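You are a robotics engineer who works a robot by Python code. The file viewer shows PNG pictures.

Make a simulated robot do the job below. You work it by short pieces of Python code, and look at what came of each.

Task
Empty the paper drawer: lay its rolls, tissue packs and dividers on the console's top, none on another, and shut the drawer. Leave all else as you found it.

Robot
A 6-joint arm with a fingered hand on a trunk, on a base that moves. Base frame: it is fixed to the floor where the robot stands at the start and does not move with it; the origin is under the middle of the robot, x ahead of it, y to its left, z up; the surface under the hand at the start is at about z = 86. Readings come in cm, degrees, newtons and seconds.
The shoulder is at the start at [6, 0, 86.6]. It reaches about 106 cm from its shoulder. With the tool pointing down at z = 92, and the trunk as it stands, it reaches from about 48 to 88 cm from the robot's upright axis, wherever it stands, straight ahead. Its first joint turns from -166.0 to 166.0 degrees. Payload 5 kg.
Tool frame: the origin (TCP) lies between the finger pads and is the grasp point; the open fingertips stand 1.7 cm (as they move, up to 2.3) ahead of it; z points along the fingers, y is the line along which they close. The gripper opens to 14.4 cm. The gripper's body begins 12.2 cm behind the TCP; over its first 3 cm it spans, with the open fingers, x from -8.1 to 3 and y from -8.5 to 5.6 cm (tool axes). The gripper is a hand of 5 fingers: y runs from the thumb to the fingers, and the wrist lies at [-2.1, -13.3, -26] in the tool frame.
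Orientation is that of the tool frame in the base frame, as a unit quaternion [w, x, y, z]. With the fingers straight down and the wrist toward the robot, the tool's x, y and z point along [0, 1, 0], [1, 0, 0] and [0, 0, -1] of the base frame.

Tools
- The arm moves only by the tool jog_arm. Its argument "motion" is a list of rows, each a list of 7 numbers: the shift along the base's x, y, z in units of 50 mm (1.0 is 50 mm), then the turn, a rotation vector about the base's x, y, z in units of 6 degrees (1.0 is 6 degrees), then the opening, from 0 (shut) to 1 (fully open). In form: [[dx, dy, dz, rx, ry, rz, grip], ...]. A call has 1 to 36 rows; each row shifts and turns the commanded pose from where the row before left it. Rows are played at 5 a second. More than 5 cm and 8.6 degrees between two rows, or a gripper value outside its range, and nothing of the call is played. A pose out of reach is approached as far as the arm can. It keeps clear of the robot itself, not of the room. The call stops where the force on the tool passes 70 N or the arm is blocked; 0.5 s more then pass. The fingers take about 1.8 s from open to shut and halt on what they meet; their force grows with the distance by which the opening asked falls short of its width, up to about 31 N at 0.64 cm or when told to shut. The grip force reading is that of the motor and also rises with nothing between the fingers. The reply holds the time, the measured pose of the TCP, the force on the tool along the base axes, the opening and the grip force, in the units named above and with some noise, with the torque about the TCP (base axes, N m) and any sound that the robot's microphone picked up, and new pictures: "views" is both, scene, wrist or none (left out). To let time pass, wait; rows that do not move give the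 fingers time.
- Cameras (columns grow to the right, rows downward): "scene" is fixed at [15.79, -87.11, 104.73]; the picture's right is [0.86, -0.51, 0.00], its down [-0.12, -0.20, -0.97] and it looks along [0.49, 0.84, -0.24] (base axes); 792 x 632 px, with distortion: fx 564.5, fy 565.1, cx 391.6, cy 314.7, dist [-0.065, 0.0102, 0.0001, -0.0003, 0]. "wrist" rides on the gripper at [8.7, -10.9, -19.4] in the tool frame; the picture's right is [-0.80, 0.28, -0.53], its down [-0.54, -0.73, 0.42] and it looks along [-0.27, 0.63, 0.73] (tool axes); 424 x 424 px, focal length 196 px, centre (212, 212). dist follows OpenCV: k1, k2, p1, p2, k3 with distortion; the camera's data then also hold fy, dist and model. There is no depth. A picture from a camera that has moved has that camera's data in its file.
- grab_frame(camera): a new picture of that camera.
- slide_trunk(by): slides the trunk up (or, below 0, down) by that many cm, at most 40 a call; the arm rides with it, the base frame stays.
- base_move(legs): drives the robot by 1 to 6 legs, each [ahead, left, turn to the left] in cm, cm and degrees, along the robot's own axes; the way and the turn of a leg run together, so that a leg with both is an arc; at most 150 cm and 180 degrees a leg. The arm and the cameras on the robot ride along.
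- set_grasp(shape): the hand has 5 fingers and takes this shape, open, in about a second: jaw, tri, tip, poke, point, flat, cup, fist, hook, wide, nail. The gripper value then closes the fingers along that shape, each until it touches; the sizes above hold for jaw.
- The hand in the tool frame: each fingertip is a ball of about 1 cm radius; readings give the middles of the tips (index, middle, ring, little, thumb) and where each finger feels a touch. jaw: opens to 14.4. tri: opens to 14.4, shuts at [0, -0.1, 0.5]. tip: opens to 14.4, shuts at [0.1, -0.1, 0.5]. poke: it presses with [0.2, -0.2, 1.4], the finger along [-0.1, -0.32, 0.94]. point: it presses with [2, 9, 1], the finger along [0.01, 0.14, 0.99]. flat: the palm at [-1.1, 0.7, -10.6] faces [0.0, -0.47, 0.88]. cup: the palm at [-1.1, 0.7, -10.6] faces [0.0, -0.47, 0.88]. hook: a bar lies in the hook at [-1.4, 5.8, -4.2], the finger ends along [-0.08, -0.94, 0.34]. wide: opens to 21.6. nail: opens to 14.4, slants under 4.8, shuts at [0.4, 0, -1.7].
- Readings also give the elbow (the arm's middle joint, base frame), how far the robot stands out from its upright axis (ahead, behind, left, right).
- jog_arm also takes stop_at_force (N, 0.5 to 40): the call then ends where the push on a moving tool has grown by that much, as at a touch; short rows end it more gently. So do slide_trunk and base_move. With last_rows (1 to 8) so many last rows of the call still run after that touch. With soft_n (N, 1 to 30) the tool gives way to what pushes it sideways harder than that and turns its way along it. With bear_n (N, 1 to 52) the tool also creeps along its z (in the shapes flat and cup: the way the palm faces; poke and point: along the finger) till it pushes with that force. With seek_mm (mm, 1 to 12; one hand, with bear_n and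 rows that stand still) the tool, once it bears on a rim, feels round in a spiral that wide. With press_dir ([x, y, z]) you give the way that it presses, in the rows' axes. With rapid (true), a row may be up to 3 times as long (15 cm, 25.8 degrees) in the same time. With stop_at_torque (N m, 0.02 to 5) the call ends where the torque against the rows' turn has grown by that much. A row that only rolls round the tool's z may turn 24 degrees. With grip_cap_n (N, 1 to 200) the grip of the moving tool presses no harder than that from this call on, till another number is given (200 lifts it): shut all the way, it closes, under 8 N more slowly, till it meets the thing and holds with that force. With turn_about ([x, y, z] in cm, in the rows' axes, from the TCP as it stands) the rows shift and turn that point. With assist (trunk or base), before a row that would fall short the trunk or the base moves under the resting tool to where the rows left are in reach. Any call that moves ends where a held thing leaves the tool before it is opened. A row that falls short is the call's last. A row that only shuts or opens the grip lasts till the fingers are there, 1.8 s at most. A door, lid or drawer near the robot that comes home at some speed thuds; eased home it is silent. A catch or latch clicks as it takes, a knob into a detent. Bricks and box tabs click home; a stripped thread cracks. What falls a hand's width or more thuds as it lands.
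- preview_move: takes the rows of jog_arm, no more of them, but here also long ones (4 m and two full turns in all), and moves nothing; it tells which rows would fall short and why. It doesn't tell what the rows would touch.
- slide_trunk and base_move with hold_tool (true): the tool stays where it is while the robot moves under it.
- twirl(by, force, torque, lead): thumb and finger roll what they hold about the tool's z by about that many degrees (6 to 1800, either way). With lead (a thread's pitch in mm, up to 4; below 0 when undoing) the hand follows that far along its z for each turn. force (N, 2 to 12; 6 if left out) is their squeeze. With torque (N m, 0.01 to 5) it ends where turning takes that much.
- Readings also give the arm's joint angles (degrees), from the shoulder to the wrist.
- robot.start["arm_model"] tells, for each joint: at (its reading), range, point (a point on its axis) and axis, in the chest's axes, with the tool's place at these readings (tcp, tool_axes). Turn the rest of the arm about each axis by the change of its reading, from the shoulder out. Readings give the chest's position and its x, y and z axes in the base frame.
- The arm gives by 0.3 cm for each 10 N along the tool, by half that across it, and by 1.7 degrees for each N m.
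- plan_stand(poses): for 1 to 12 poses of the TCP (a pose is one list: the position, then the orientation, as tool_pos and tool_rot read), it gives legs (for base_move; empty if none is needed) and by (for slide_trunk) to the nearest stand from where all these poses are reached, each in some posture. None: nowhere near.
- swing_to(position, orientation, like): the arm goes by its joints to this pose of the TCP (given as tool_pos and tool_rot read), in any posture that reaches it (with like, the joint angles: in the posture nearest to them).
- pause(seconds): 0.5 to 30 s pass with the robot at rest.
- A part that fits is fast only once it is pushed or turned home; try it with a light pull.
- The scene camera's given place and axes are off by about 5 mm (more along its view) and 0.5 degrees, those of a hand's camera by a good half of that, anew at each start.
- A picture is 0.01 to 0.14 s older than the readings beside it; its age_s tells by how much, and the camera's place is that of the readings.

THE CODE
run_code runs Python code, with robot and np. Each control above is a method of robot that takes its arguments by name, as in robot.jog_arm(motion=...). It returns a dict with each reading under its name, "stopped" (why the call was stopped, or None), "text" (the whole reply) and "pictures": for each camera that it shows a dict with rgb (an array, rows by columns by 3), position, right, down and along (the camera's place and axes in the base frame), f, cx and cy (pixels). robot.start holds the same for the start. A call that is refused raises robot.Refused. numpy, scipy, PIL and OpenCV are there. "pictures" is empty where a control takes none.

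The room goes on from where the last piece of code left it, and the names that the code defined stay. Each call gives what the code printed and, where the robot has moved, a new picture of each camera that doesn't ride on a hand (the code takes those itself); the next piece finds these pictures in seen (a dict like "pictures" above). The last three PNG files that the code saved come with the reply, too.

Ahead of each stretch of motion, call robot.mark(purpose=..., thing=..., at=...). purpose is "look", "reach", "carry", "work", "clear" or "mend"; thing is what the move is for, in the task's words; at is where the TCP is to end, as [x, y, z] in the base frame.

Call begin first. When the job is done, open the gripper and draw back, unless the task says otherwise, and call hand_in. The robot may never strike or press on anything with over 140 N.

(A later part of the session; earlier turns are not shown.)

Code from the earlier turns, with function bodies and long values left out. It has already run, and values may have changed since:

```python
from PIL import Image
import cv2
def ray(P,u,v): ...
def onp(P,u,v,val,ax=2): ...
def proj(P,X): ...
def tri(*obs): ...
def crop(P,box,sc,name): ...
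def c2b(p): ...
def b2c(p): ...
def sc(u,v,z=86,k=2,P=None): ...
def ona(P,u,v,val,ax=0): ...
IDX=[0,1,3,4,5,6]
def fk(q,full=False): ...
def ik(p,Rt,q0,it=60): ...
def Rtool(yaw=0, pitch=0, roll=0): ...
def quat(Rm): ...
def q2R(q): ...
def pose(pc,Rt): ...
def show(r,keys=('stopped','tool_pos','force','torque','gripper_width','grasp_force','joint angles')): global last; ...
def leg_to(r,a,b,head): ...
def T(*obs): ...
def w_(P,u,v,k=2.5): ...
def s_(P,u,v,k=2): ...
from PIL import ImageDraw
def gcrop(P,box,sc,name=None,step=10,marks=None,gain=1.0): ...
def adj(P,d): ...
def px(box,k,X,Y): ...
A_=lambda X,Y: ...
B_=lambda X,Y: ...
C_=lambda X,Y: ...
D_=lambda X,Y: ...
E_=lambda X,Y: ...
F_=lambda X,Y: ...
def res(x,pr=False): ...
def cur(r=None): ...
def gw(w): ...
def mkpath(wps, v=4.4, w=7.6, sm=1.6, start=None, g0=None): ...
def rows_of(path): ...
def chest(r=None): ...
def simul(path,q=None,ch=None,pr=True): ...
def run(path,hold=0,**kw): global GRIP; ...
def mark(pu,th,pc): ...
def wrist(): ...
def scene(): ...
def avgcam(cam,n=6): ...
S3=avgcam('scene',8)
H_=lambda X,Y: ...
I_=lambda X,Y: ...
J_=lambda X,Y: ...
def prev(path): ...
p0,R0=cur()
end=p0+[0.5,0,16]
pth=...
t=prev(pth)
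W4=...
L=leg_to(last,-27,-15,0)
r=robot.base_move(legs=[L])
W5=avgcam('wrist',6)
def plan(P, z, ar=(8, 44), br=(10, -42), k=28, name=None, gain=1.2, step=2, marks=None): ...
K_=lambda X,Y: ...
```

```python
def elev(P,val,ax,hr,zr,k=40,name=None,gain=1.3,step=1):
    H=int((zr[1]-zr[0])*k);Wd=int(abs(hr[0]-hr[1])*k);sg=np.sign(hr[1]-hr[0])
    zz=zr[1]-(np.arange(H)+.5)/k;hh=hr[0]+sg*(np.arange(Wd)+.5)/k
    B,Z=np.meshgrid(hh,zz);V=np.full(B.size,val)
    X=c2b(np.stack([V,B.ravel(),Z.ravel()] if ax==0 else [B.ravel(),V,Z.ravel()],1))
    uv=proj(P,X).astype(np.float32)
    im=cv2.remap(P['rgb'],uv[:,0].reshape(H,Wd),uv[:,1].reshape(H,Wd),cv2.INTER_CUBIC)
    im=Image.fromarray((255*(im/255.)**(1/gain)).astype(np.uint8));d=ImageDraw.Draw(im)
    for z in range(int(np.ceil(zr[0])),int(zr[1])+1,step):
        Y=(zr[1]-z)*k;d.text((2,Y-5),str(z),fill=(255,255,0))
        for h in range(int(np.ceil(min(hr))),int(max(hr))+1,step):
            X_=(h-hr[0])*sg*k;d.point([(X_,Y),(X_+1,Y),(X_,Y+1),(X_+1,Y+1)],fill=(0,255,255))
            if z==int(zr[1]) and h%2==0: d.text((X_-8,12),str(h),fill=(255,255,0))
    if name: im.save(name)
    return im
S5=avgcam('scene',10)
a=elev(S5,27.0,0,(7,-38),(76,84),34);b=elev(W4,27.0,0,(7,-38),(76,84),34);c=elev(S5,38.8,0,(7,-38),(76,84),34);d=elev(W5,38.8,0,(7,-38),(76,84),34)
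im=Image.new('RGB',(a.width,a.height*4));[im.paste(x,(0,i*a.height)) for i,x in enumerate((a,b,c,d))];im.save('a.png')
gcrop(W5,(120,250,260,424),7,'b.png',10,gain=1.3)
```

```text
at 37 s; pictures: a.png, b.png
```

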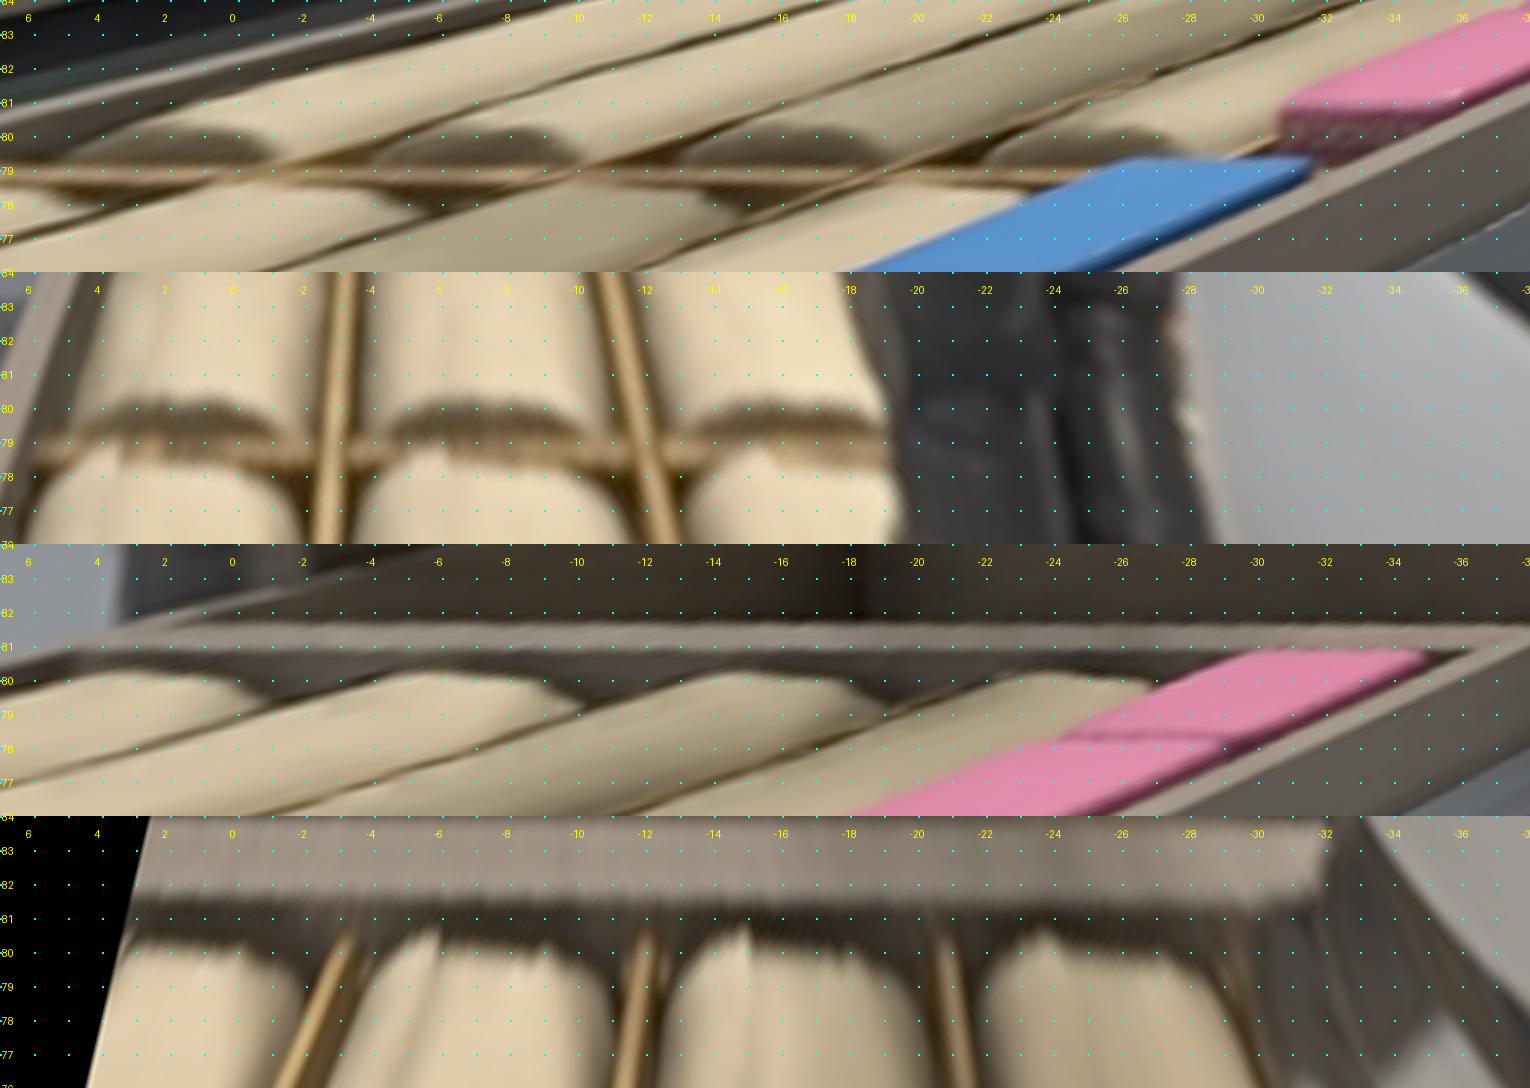

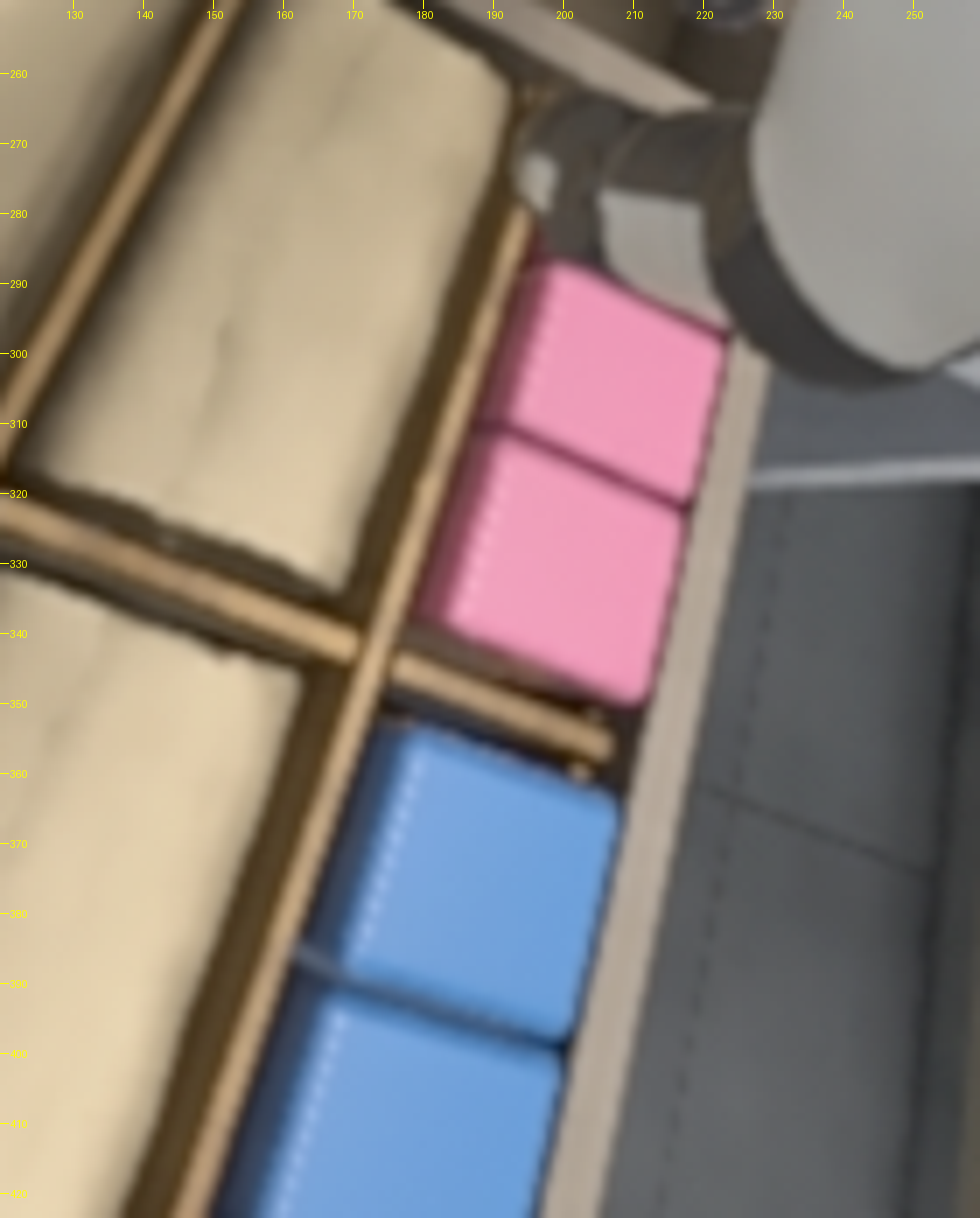

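```python
mark('reach','long divider',[24,-11.85,80])
r=robot.set_grasp(shape='nail');GRIP=1.0;show(r);print(r['fingertips'])
r=robot.jog_arm(motion=[[0,0,0,0,0,0,gw(1.6)]]);GRIP=gw(1.6);show(r);print(r['fingertips'])
def tips(r=None):
    p,Rt=cur(r);return np.array([p+Rt@np.array(f) for f in (r or last)['fingertips']])
S6=avgcam('scene',8);W6=avgcam('wrist',6)
print(tips())
a=elev(S6,cur()[0][1]+0.4,1,(26,44),(88,102),70,'a.png',gain=1.8)
gcrop(W6,(170,190,290,310),9,'b.png',10,gain=1.8,marks=proj(W6,c2b(tips())))
```

```text
stopped: None | tcp(c) [ 34.9  -25.28  92.11] F(c) [-0.24  0.35  0.3 ] T [-0.01 -0.01  0.02] w 13.74 gf 0.0 q [16.1, -0.8, 0.0, 107.8, 4.0, 43.8, -35.4]
[[0.14, 7.79, 0.47], [-1.29, -0.54, -6.31], [-3.53, -1.01, -7.59], [-5.1, -1.25, -8.18], [-0.03, -8.07, 0.31]]
stopped: None | tcp(c) [ 34.9  -25.27  92.1 ] F(c) [0.51 0.   0.  ] T [ 0.01 -0.03  0.03] w 1.41 gf 0.0 q [16.1, -0.7, 0.0, 107.8, 4.1, 43.9, -35.5]
[[0.38, 1.79, -1.62], [-1.18, -0.5, -6.73], [-3.53, -1.04, -7.77], [-5.11, -1.24, -8.83], [0.31, -1.89, -1.83]]
[[ 36.69 -24.94  93.73]
 [ 34.35 -26.5   98.82]
 [ 33.76 -28.84  99.84]
 [ 33.52 -30.43 100.88]
 [ 33.01 -24.94  93.93]]
at 41 s; pictures: scene, a.png, b.png
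```

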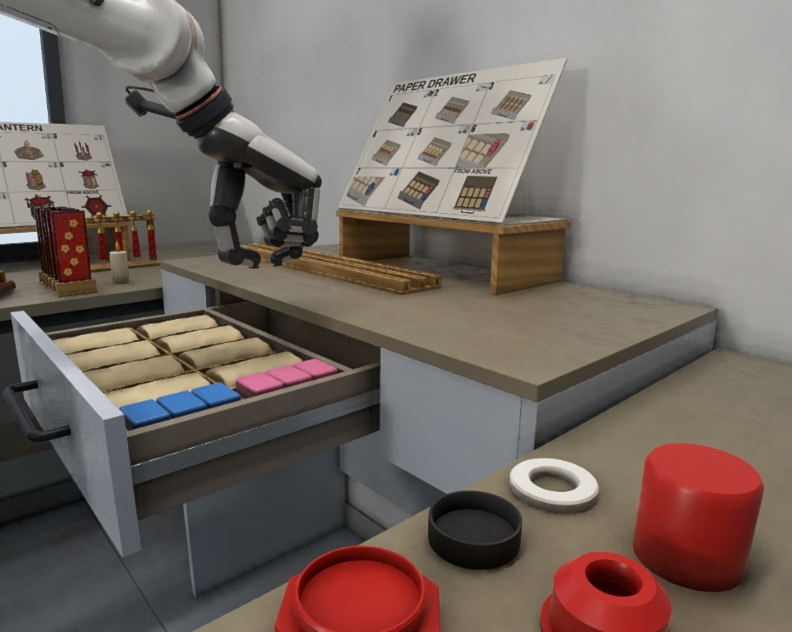

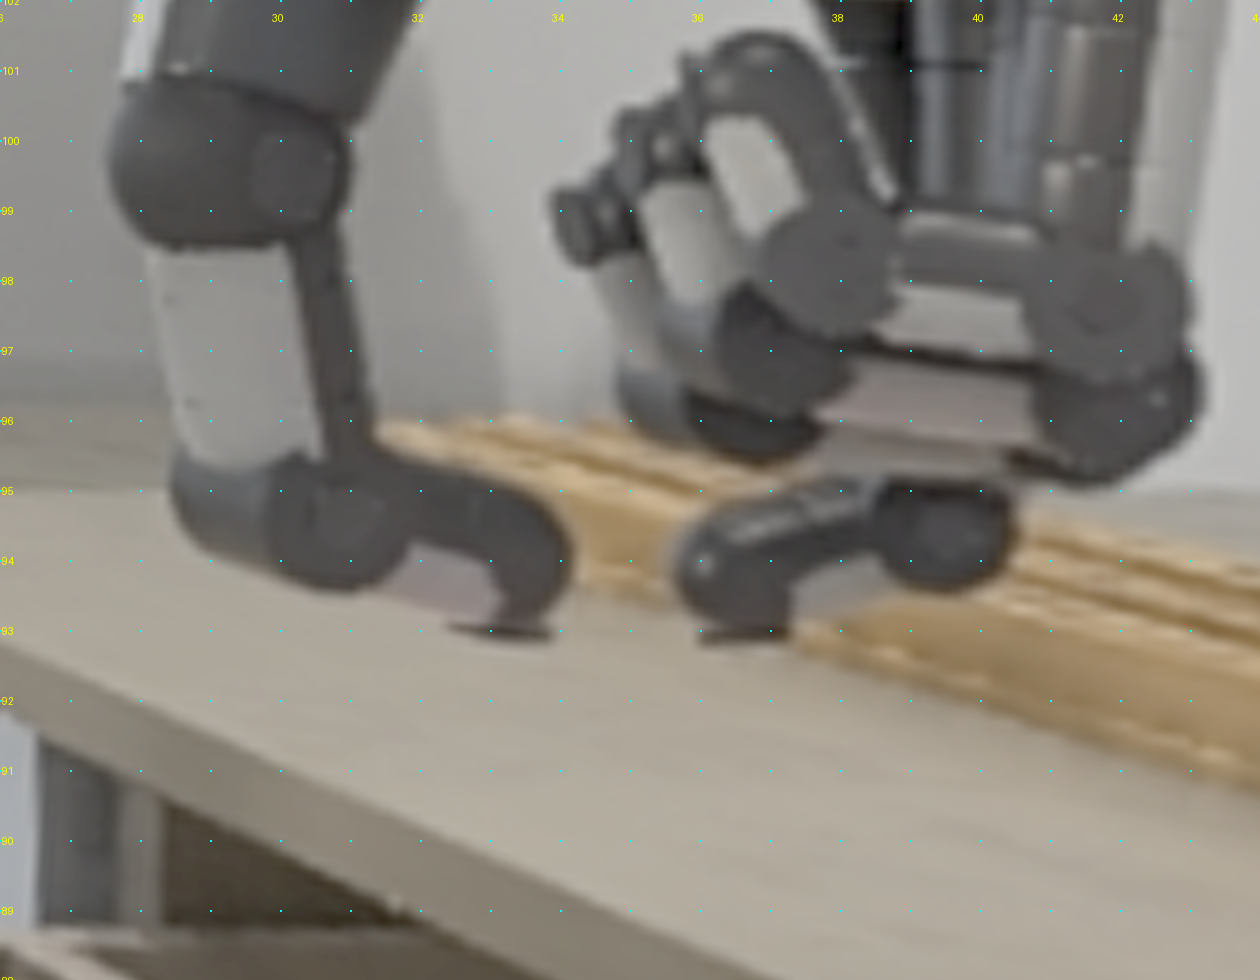

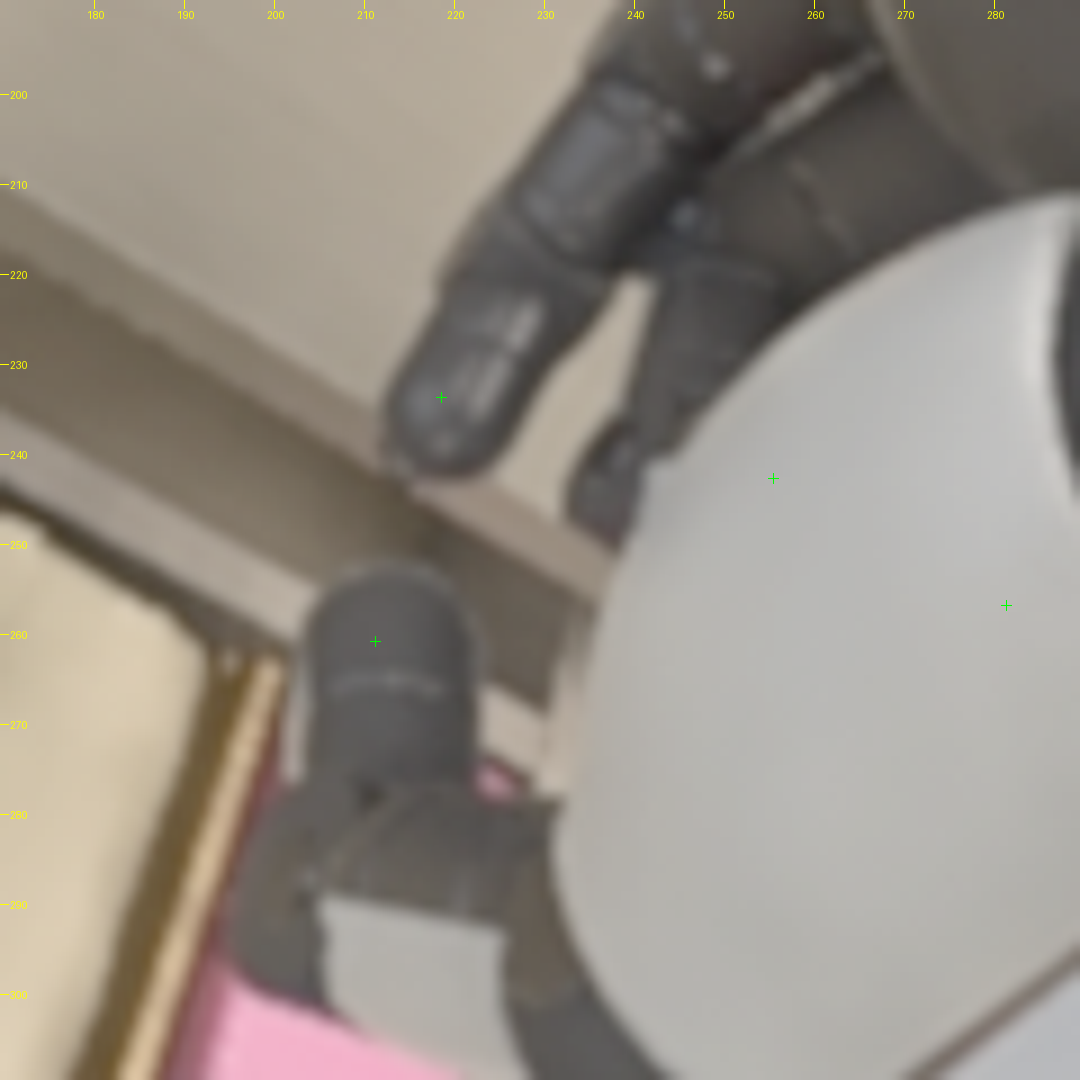

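```python
BOX={'top':([41.36,-62.3,70],[89.1,32.1,86.14]),'rack':([58.1,-25.9,86],[67.2,30.7,88.5]),'standtop':([69.3,-36.3,95.7],[89.5,6.3,97.2]),
'legR':([69.9,-35.3,86],[89,-33.9,96]),'legL':([69.9,3.7,86],[89,5.2,96]),'wall':([90,-200,0],[99,200,250]),'front':([9.9,-39.9,70],[11.7,9.7,84.25]),
'sideL':([11.7,5.7,72],[42,7.1,80.9]),'sideR':([11.7,-37.4,72],[42,-36,80.9]),'part':([39.1,-36,72],[40.4,5.7,80.9]),'fwall':([11.7,-36,72],[13,5.7,80.9]),'rtable':([-60,-130,0],[89,-62.5,80])}
for i in range(5): BOX['poster%d'%i]=([69.3+3*i,-36,97+5.3*i],[72.6+3*i,6,102.4+5.3*i])
def hand_spheres(w):
    h=w/2
    S=[(-2.1,-9.1,-20.4,4.6),(-2.1,-5.5,-16,3.6),(8.7,-10.9,-19.4,3.2),(5,-10,-20,2.5),(0.3,-4.6,-13,2.7),(0,-5.2-0.15*h,-7.6,1.8),(0,-2.8-0.72*h,-2.2,1.15),(0,-h-0.95,0.4,0.95)]
    for x in (-5.6,-2.2,0.8): S+=[(x,3.2,-10,2.5),(x,-1,-13.5,2.6)]
    for x,dz in ((0.9,0),(-1.6,0),(-3.9,-.5),(-6.1,-2.2)): S+=[(x,4.0+0.65*h,-4.6+dz,1.2),(x,2.4+0.9*h,-1.7+dz,1.05),(x,h+0.95,0.55+dz,0.95)]
    return np.array(S)
def sdist(X,lo,hi):
    d=np.maximum(np.array(lo)-X,X-np.array(hi));return np.linalg.norm(np.maximum(d,0),axis=1)+np.minimum(d.max(1),0)
def clear(path,qs=None,held=None,w=None,ch=None,thr=2.0):
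    cp,cR=ch or chest();best={}
    for i,(p,Rt,g) in enumerate(path):
        S=hand_spheres(w if w is not None else g*14.4);X=p+S[:,:3]@Rt.T;rad=S[:,3];lab=['h%d'%k for k in range(len(S))]
        if qs is not None:
            _,_,P,_=fk(qs[i],True);P=P@cR.T+cp
            A=[P[3]+(P[4]-P[3])*f for f in (0,.33,.66,1)]+[(P[4]+P[5])/2,P[2]]
            X=np.r_[X,A];rad=np.r_[rad,[6,6,6,7,6,7]];lab+=['arm']*6
        if held is not None:
            X=np.r_[X,p+held@Rt.T];rad=np.r_[rad,np.zeros(len(held))];lab+=['held']*len(held)
        for n,(lo,hi) in BOX.items():
            d=sdist(X,lo,hi)-rad
            for grp in ('h','held'):
                m=np.array([(l=='held')==(grp=='held') for l in lab])
                if not m.any(): continue
                k=np.where(m)[0][d[m].argmin()]
                if d[k]<best.get((n,grp),(thr,))[0]: best[(n,grp)]=(round(float(d[k]),1),lab[k],i)
    print('near:',{k[0]+('/held' if k[1]=='held' else ''):v for k,v in best.items()});return best
r=robot.set_grasp(shape='tri');GRIP=1.0;show(r)
RD=Rtool(-90)
mark('reach','long divider',[23.6,-20.85,80.3])
pth=mkpath([([27,-22,88],Rtool(-60),gw(4)),([23.6,-20.85,83],RD,gw(0.9))])
qs,es=simul(pth);clear(pth,qs);t=prev(pth);print(t)
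if t.startswith('every'):
    r=run(pth,hold=2);print(r['fingertips']);print(tips())
    W7=avgcam('wrist',6);S7=avgcam('scene',6)
    plan(W7,79.6,name='a.png',marks=tips(),ar=(10,42),br=(0,-42),k=32)
    gcrop(S7,(60,280,300,420),6,'b.png',20,gain=1.4,marks=proj(S7,c2b(tips())))
```

```text
stopped: None | tcp(c) [ 34.91 -25.28  92.09] F(c) [-0.59 -0.4   1.  ] T [ 0.01 -0.03  0.  ] w 13.37 gf 0.1 q [16.1, -0.7, 0.0, 107.8, 4.1, 43.9, -35.5]
n 14 maxerr 0.02 maxdq [ 2.87  2.16  2.64 10.73  6.03 16.77] min [-10.37  -7.53 107.73 -63.45  39.6  -35.21] max [ 15.96   2.64 119.42   4.02  85.59  91.77] end [-10.37   2.64 117.5  -63.37  85.59  91.77]
near: {}
every row is in reach
stopped: None | tcp(c) [ 23.39 -20.82  83.  ] F(c) [-0.41 -0.02  0.3 ] T [-0.   -0.01 -0.01] w 0.73 gf 0.1 q [-10.3, 2.1, 0.0, 117.9, -63.4, 85.7, 91.5]
[[1.25, 1.55, 0.61], [-1.15, 1.46, 0.56], [-3.49, -0.95, -7.81], [-5.16, -1.23, -8.7], [0.04, -1.56, 0.5]]
[[ 24.64 -22.37  82.4 ]
 [ 22.24 -22.29  82.45]
 [ 19.9  -19.85  90.81]
 [ 18.23 -19.57  91.7 ]
 [ 23.42 -19.27  82.49]]
at 46 s; pictures: scene, a.png, b.png
```

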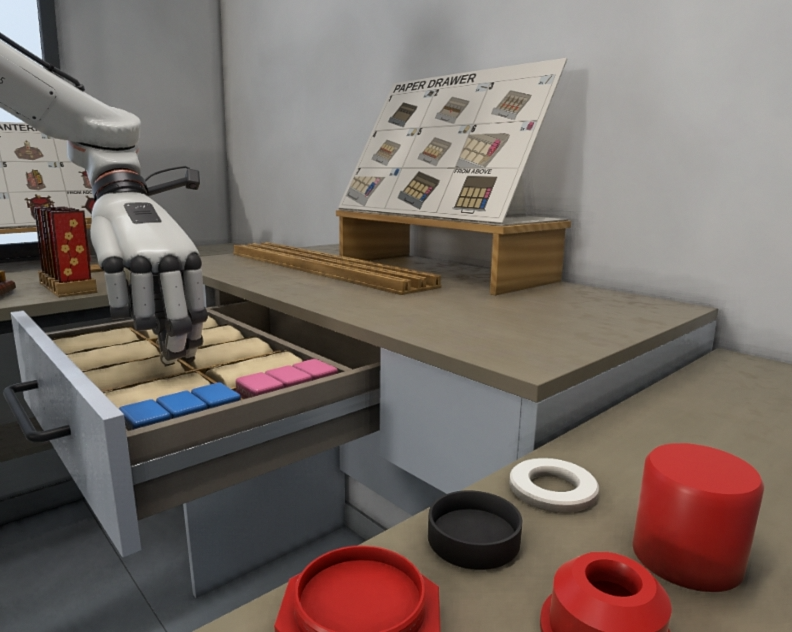

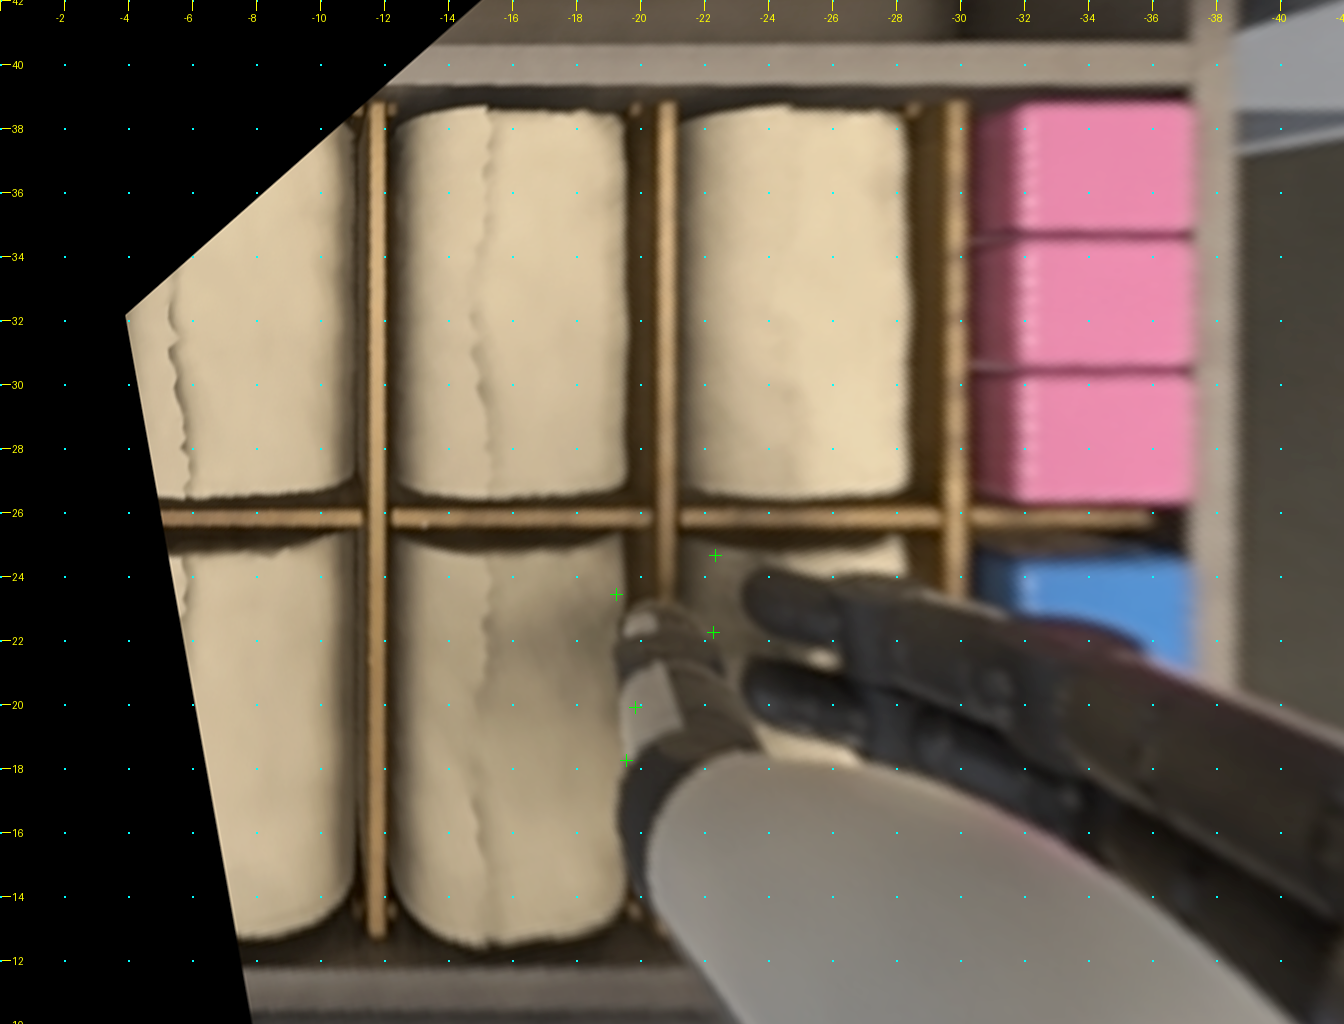

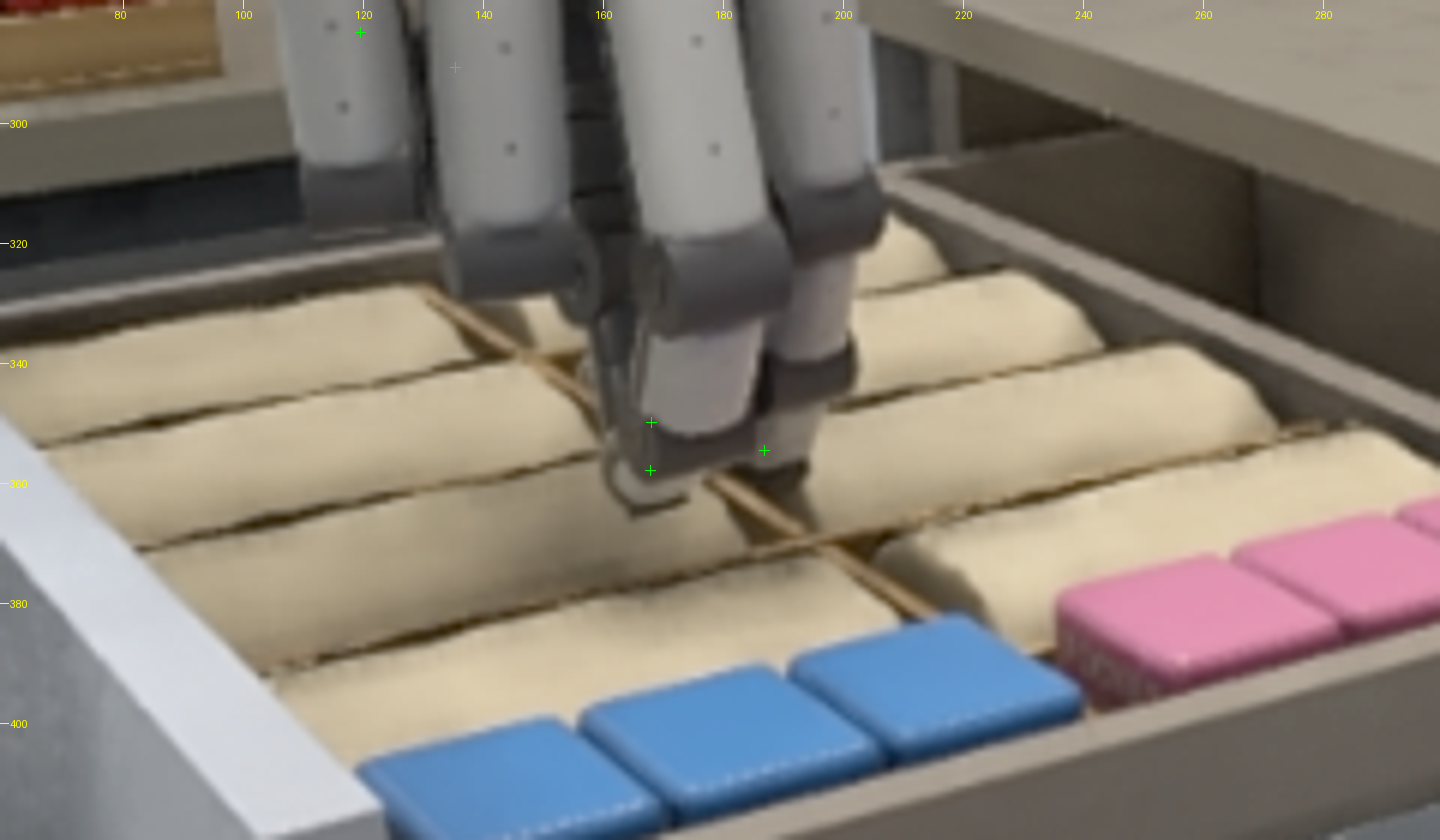

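```python
p0,R0=cur()
r=run(mkpath([([23.1,-20.85,81.6],RD,gw(0.45),1.0),([23.1,-20.85,79.4],RD,None,0.4)],sm=0.5),stop_at_force=6)
print(r['text']);print(tips())
```

```text
stopped: None | tcp(c) [ 23.23 -20.86  79.7 ] F(c) [1.41 0.95 5.2 ] T [-0.05  0.04 -0.01] w 0.7 gf 0.1 q [-10.4, 4.4, 0.0, 120.3, -62.8, 81.0, 96.6]
clock: 47.9
tool_pos: [26.78, -16.05, 79.7]
tool_rot: [0.002, 0.995, 0.097, 0.001]
force: [1.2, 1.2, 5.2]
torque: [-0.06, 0.03, -0.01]
gripper_width: 0.7
grasp_force: 0.1
shape: tri
fingertips: [[1.3, 1.19, 0.46], [-1.27, 1.21, 0.53], [-3.49, -0.95, -7.81], [-5.16, -1.23, -8.7], [-0.01, -1.33, 0.34]]
touch: [-, -, -, -, [-0.02, -0.25, 0.47]]
joint angles: [-10.4, 4.4, 0.0, 120.3, -62.8, 81.0, 96.6]
elbow: [-11.33, -16.18, 126.32]
joints allow a turn about the tool's z of: [140.0, -60.0]
trunk travel left (down, up): [-31.9, 27.1]
robot x, y, heading: [-23.4, -20.35, 10.7]
stands out: [60.5, 31.9, 31.9, 31.9]
chest position: [-23.44, -19.98, 91.09]
chest axes: [[0.9818, 0.1899, -0.0005], [-0.1899, 0.9818, -0.0006], [0.0004, 0.0006, 1.0]]
[[ 24.53 -22.05  79.25]
 [ 21.96 -22.08  79.17]
 [ 19.72 -19.89  87.5 ]
 [ 18.05 -19.61  88.39]
 [ 23.21 -19.54  79.35]]
at 48 s; pictures: scene
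```

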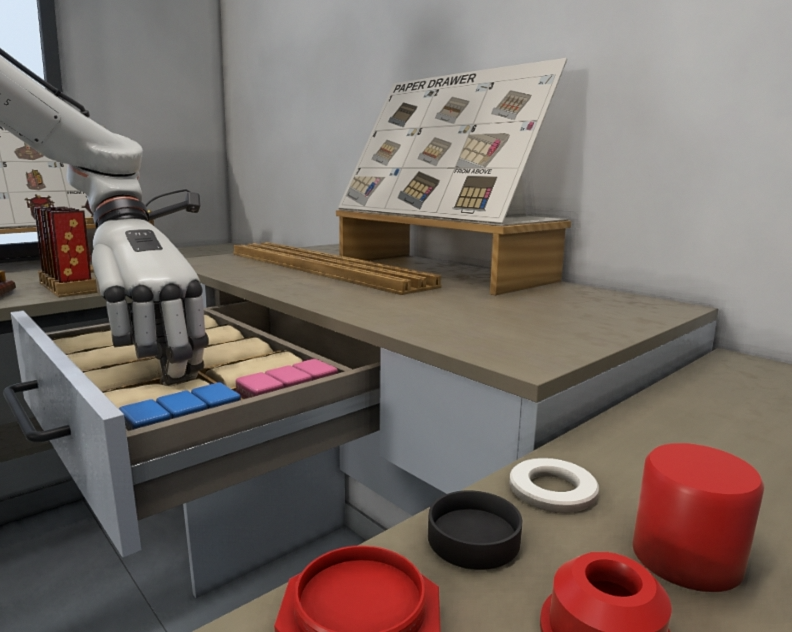

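```python
r=robot.jog_arm(motion=[[0,0,0,0,0,0,0]]*2);GRIP=0;show(r);print(r['fingertips'],r.get('touch'))
p0,R0=cur()
mark('carry','long divider',[73,-51,90])
r=run(mkpath([([23.15,-20.85,83.2],RD,0,0.6)],sm=0.5),stop_at_force=15);print(r['fingertips'],r.get('touch'))
S7=avgcam('scene',4);gcrop(S7,(60,280,340,420),5.5,'b.png',20,gain=1.4)
```

```text
stopped: None | tcp(c) [ 23.35 -20.83  79.7 ] F(c) [ 0.7  -1.66  5.  ] T [-0.09  0.06 -0.06] w 0.03 gf 30.6 q [-10.3, 4.4, 0.0, 120.4, -62.9, 81.0, 96.6]
[[1.48, 0.61, 0.61], [-1.73, 0.53, 0.49], [-3.53, -0.86, -8.91], [-5.2, -1.01, -9.68], [-0.02, -1.35, 0.37]] [[1.51, -0.1, 0.57], [-1.72, -0.1, 0.5], None, None, [-0.01, -0.49, 0.35]]
stopped: None | tcp(c) [ 23.03 -20.87  83.02] F(c) [ 1.83 -1.07 -2.2 ] T [-0.05 -0.16 -0.05] w 0.03 gf 31.3 q [-10.1, 1.4, 0.0, 118.6, -62.9, 85.2, 91.6]
[[1.48, 0.61, 0.61], [-1.73, 0.53, 0.49], [-3.42, -0.77, -9.26], [-5.26, -0.76, -10.04], [-0.02, -1.35, 0.37]] [[1.53, -0.09, 0.61], [-1.67, -0.09, 0.45], None, None, [0.01, -0.42, 0.41]]
at 51 s; pictures: scene, b.png
```

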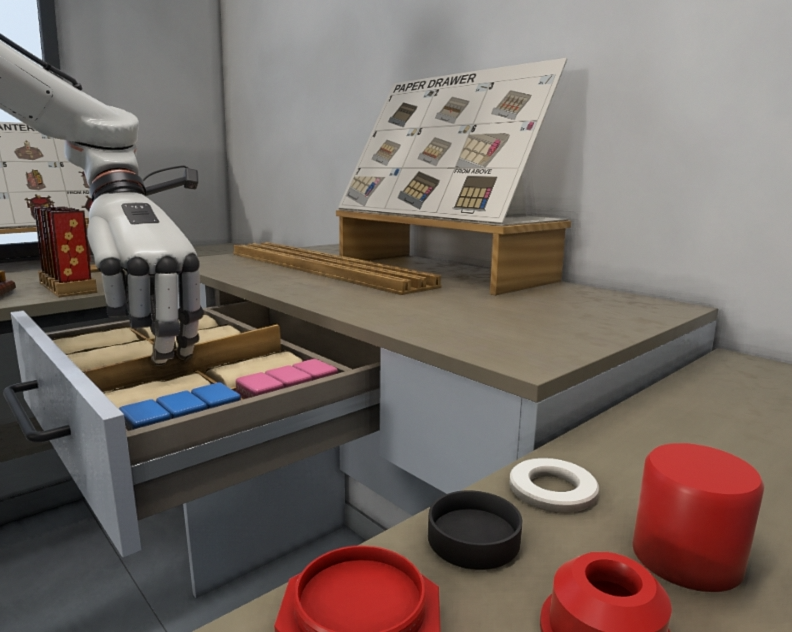

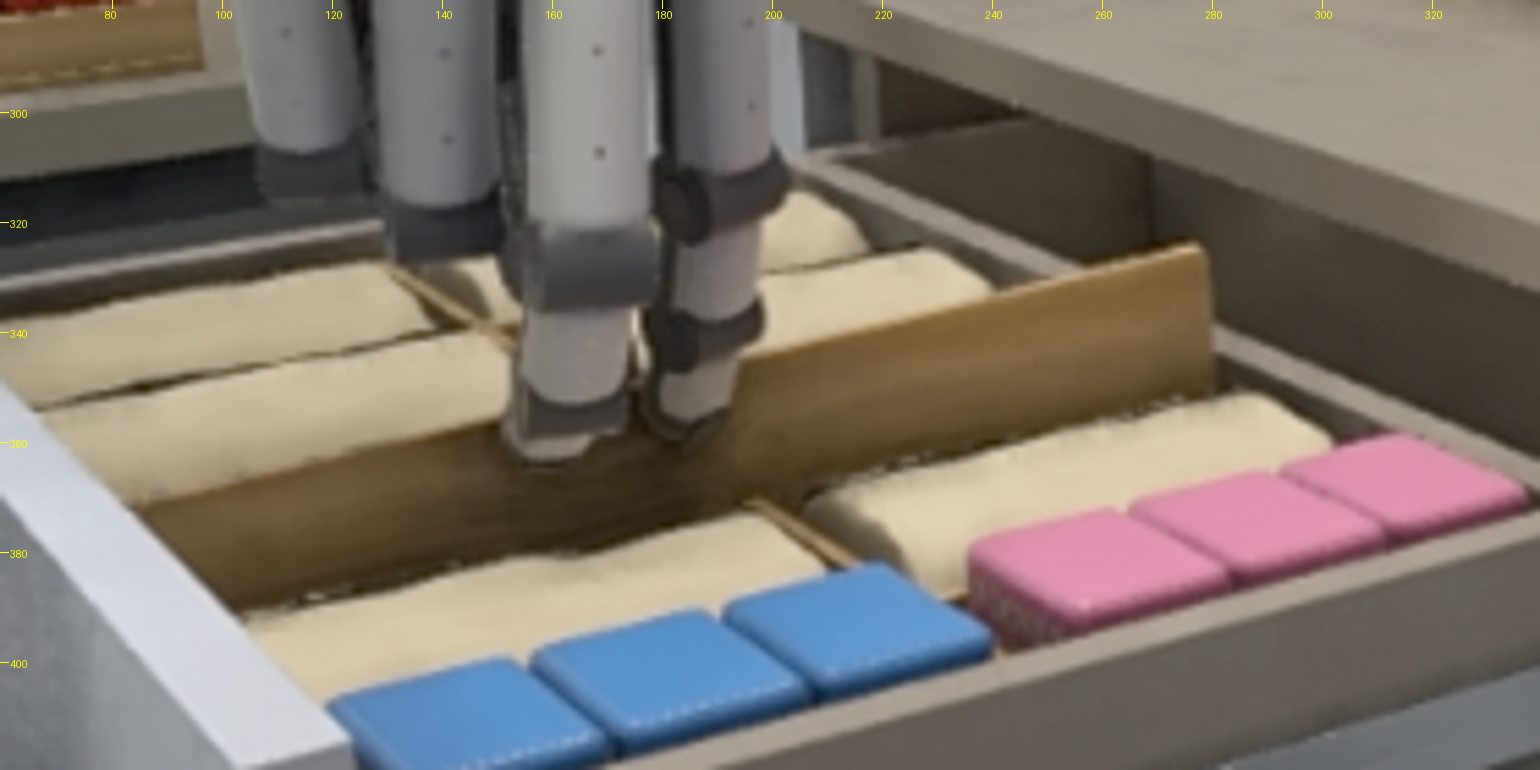

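```python
r=run(mkpath([([23.15,-20.85,88],RD,0,2.0),([23.15,-20.85,96],RD,0)],sm=1));print(r['fingertips'],r.get('touch'))
S7=avgcam('scene',6);W7=avgcam('wrist',4)
elev(S7,-20.85,1,(9,43),(84,102),44,'a.png');plan(W7,79.6,name='b.png',ar=(10,42),br=(8,-42),k=28)
```

```text
stopped: None | tcp(c) [ 23.03 -20.82  96.16] F(c) [0.31 0.04 0.2 ] T [-0.03  0.01  0.  ] w 0.03 gf 30.9 q [-10.2, -3.9, 0.0, 105.4, -69.4, 105.4, 71.9]
[[1.48, 0.61, 0.61], [-1.73, 0.53, 0.49], [-3.42, -0.77, -9.26], [-5.26, -0.76, -10.04], [-0.02, -1.35, 0.37]] [[1.5, -0.11, 0.59], [-1.74, -0.02, 0.51], None, None, [0.03, -0.49, 0.41]]
at 53 s; pictures: scene, a.png, b.png
```

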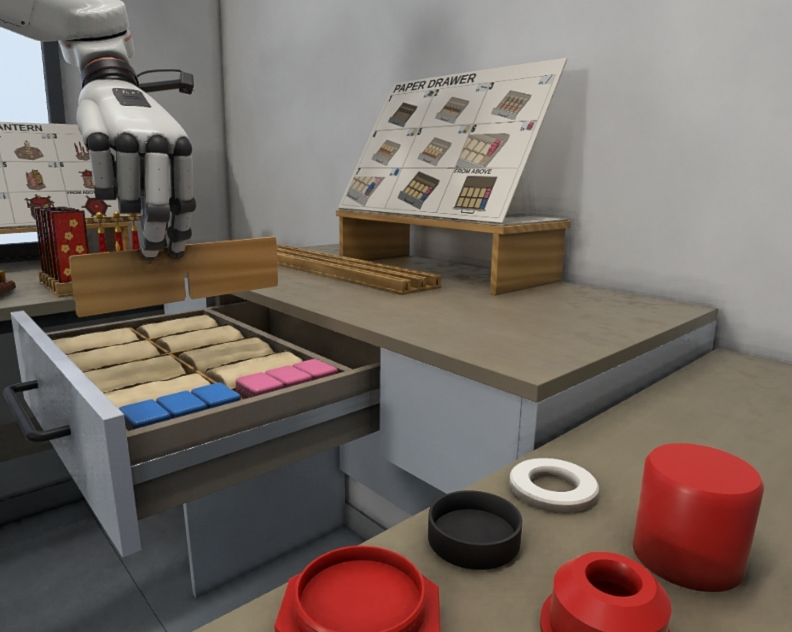

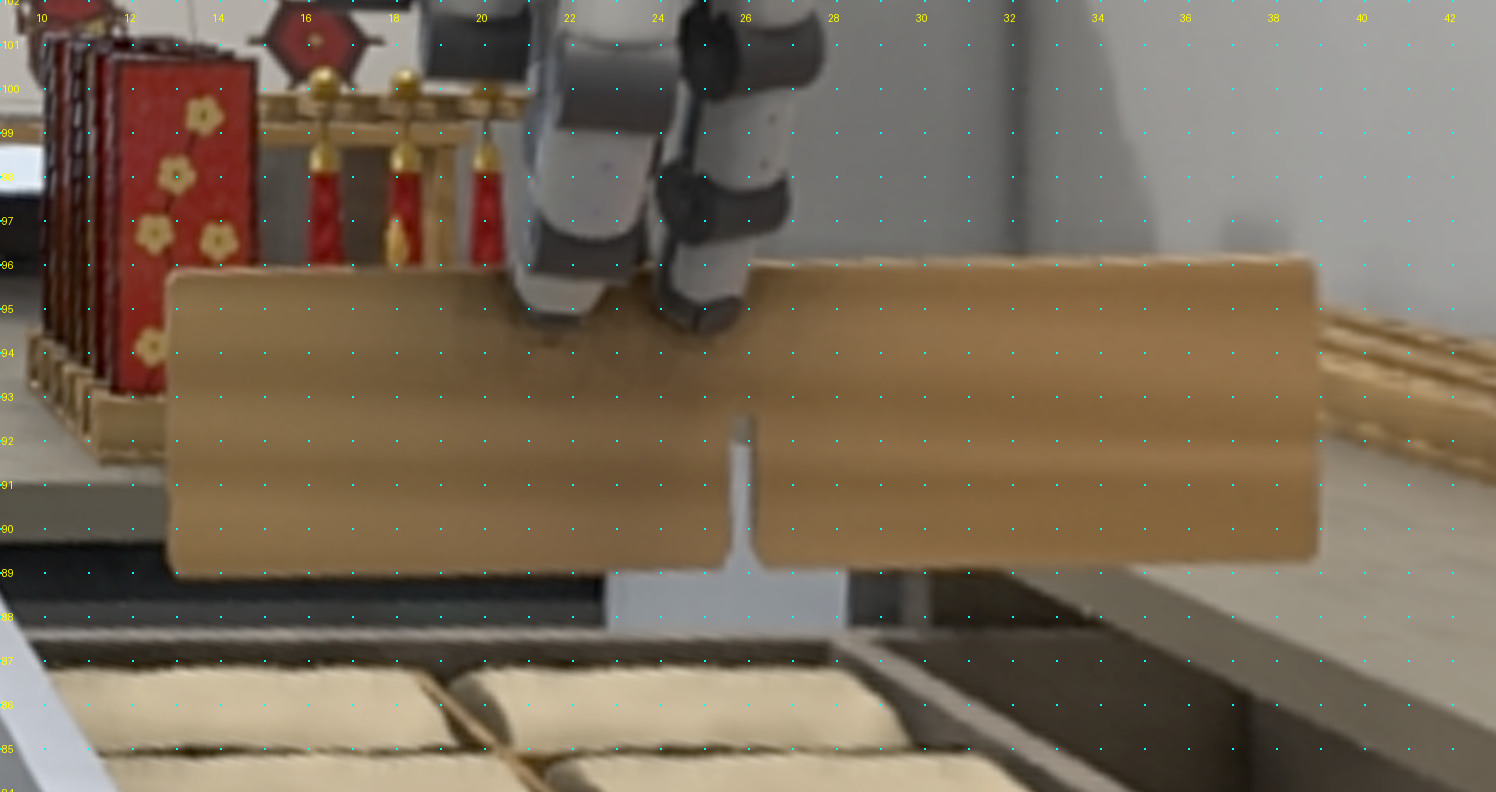

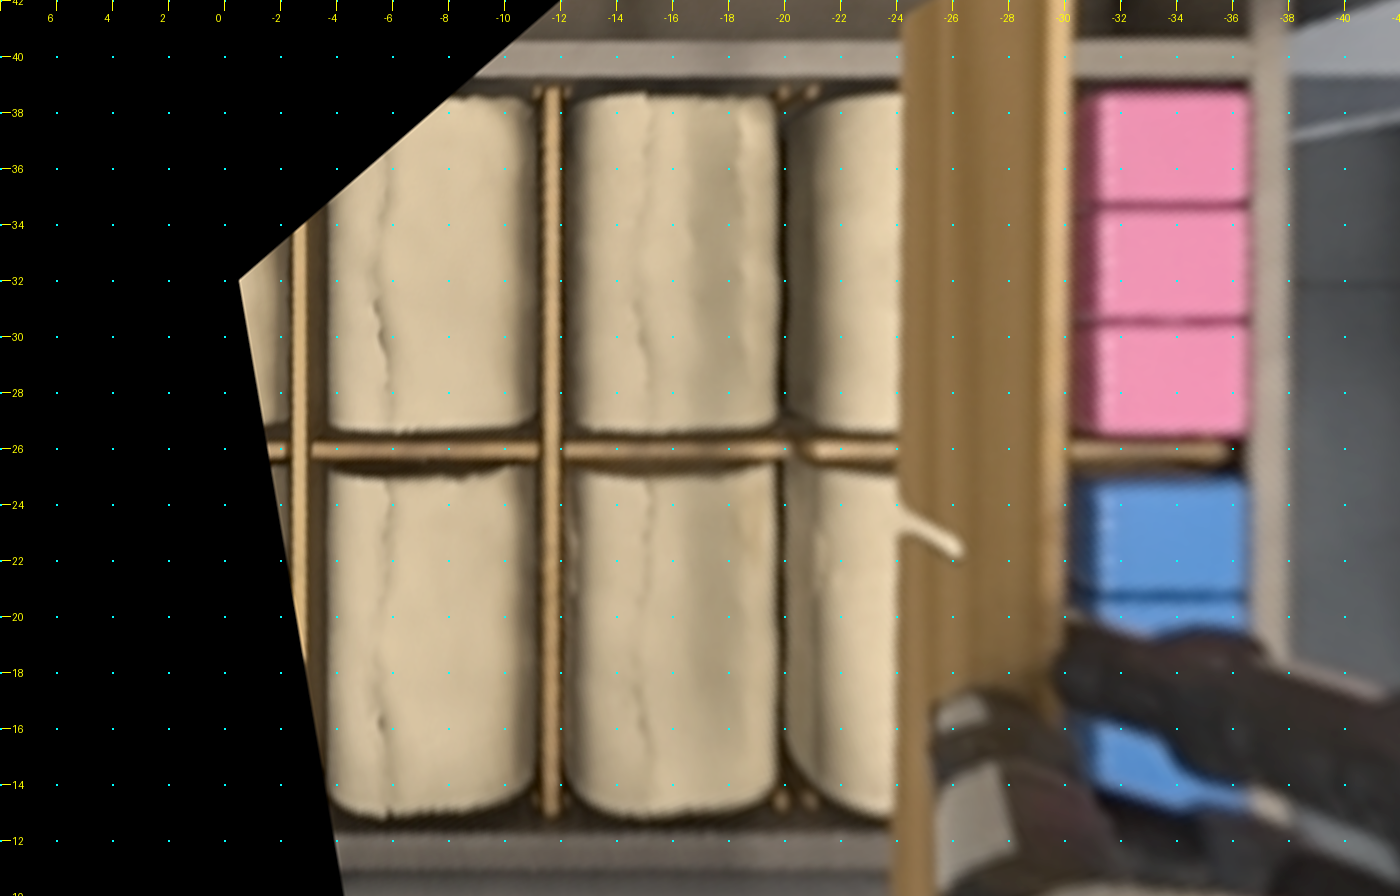

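```python
TOP=86.14
def board_pose(B,bc,pit=50,xc=2.85,hb=7.1,yaw=0):
    Rt=Rtool(yaw,pit)
    return np.array([B,bc,TOP])-Rt@np.array([xc,-0.5,hb]),Rt
poses={'RBfar':board_pose(83,-49.2),'LBfar':board_pose(84,19),'LBnear':board_pose(75.7,19,45),'crossplace':board_pose(49.5,9,50,0),
'packfar':([61,-58,94],Rtool(-25)),'packnear':([61,-30,94],Rtool(-25)),'rollL':([54,24,92],Rtool(0)),'rollR':([48.5,-57,92],Rtool(-90)),'rollM':([48.5,-16,92],Rtool(-90)),
'pickpackF':([15,-33.5,81],Rtool(-90)),'pickpackF+':([15,-33.5,95],Rtool(-90)),'pickpackB':([37,-33.5,81],Rtool(-90)),'pickrollFL':([19.5,1.5,78],Rtool(-90)),'pickrollFR':([19.5,-25,78],Rtool(-90)),'pickrollBL':([33,1.5,78],Rtool(-90)),'cross':([26,-15,79.5],Rtool(0)),'cross+':([26,-15,95],Rtool(0))}
qn=np.array(last['joint angles'])[IDX];pn,Rn=cur()
for base in ([-22,-20,91],[-22,-20,97],[-20,-20,91]):
    print(base)
    for n,(p,Rt) in poses.items():
        pth=mkpath([(p,Rt,None)])
        qs,es=simul(pth,ch=(np.array(base,float),np.eye(3)),pr=False);print('  %-12s'%n,qs[-1].round(),round(es[-1],1),round(es.max(),1))
```

```text
[-22, -20, 91]
  RBfar        [  27.   53.   62. -164.   18.  172.] 24.5 24.5
  LBfar        [ -27.   65.   37. -115.   33.  102.] 0.0 0.0
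  LBnear       [ -30.   48.   64. -120.   37.  109.] 0.0 0.0
  crossplace   [ -40.   11.  125. -147.   66.  130.] 0.0 0.0
  packfar      [ 28.  59.  17. -20.  78. -25.] 1.4 1.4
  packnear     [  6.  34.  58. -31.  62.   8.] 0.0 0.0
  rollL        [-36.  51.  33. -45.  78.  18.] 0.0 0.0
  rollR        [ 21.  40.  53. -62.  90.  48.] 0.0 0.0
  rollM        [-16.  35.  60. -75. 117.  66.] 0.0 0.0
  pickpackF    [  0. -19. 141. -63.  76.  89.] 0.0 0.0
  pickpackF+   [  0. -26. 127. -67.  98.  66.] 0.0 0.0
  pickpackB    [  0.  16. 104. -63.  79.  87.] 0.0 0.0
  pickrollFL   [-46.  14. 111. -56. 101. 114.] 0.0 0.0
  pickrollFR   [-14.  -6. 135. -62.  80. 102.] 0.0 0.0
  pickrollBL   [-37.  29.  90. -62. 104. 102.] 0.0 0.0
  cross        [ -6. -18. 143. -17.  21.  10.] 0.0 0.0
  cross+       [ -6. -26. 127. -18.  50.  -5.] 0.0 0.0
[-22, -20, 97]
  RBfar        [  27.   56.   66. -164.   28.  172.] 28.0 28.0
  LBfar        [ -27.   69.   39. -125.   35.  112.] 0.0 0.0
  LBnear       [ -30.   52.   66. -129.   40.  118.] 0.0 0.0
  crossplace   [ -40.   19.  126. -153.   72.  135.] 0.0 0.0
  packfar      [ 28.  58.  26. -17.  69. -23.] 0.0 0.0
  packnear     [  6.  35.  66. -30.  52.  14.] 0.0 0.0
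  rollL        [-36.  49.  45. -44.  67.  27.] 0.0 0.0
  rollR        [ 21.  40.  61. -61.  82.  56.] 0.0 0.0
  rollM        [-16.  36.  67. -70. 108.  76.] 0.0 0.0
  pickpackF    [  0. -12. 146. -64.  66. 101.] 0.0 0.0
  pickpackF+   [  0. -25. 134. -65.  89.  76.] 0.0 0.0
  pickpackB    [  0.  20. 107. -63.  72.  95.] 0.0 0.0
  pickrollFL   [-46.  20. 113. -53.  92. 121.] 0.0 0.0
  pickrollFR   [-14.   1. 138. -62.  70. 113.] 0.0 0.0
  pickrollBL   [-37.  33.  92. -59.  96. 109.] 0.0 0.0
  cross        [ -6. -10. 146. -30.   9.  30.] 0.0 0.0
  cross+       [ -6. -25. 134. -16.  40.  -0.] 0.0 0.0
[-20, -20, 91]
  RBfar        [  28.   48.   71. -164.   23.  172.] 26.8 26.8
  LBfar        [ -28.   59.   47. -123.   36.  109.] 0.0 0.0
  LBnear       [ -31.   44.   70. -123.   39.  112.] 0.0 0.0
  crossplace   [ -42.    9.  128. -146.   67.  129.] 0.0 0.0
  packfar      [ 29.  57.  21. -19.  78. -26.] 0.0 0.0
  packnear     [  6.  30.  65. -31.  59.   9.] 0.0 0.0
  rollL        [-37.  46.  43. -45.  74.  22.] 0.0 0.0
  rollR        [ 21.  35.  60. -61.  87.  50.] 0.0 0.0
  rollM        [-16.  31.  66. -73. 115.  69.] 0.0 0.0
  pickpackF    [  0. -23. 144. -63.  77.  88.] 0.0 0.0
  pickpackF+   [  0. -30. 129. -68.  99.  65.] 0.0 0.0
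  pickpackB    [  0.  13. 108. -63.  78.  88.] 0.0 0.0
  pickrollFL   [-48.  12. 114. -55. 101. 115.] 0.0 0.0
  pickrollFR   [-15. -10. 138. -62.  80. 102.] 0.0 0.0
  pickrollBL   [-38.  26.  93. -61. 103. 104.] 0.0 0.0
  cross        [ -6. -21. 146. -17.  22.  10.] 0.0 0.0
  cross+       [ -6. -30. 129. -19.  52.  -5.] 0.0 0.0
at 53 s; pictures: none, as the robot has not moved
```

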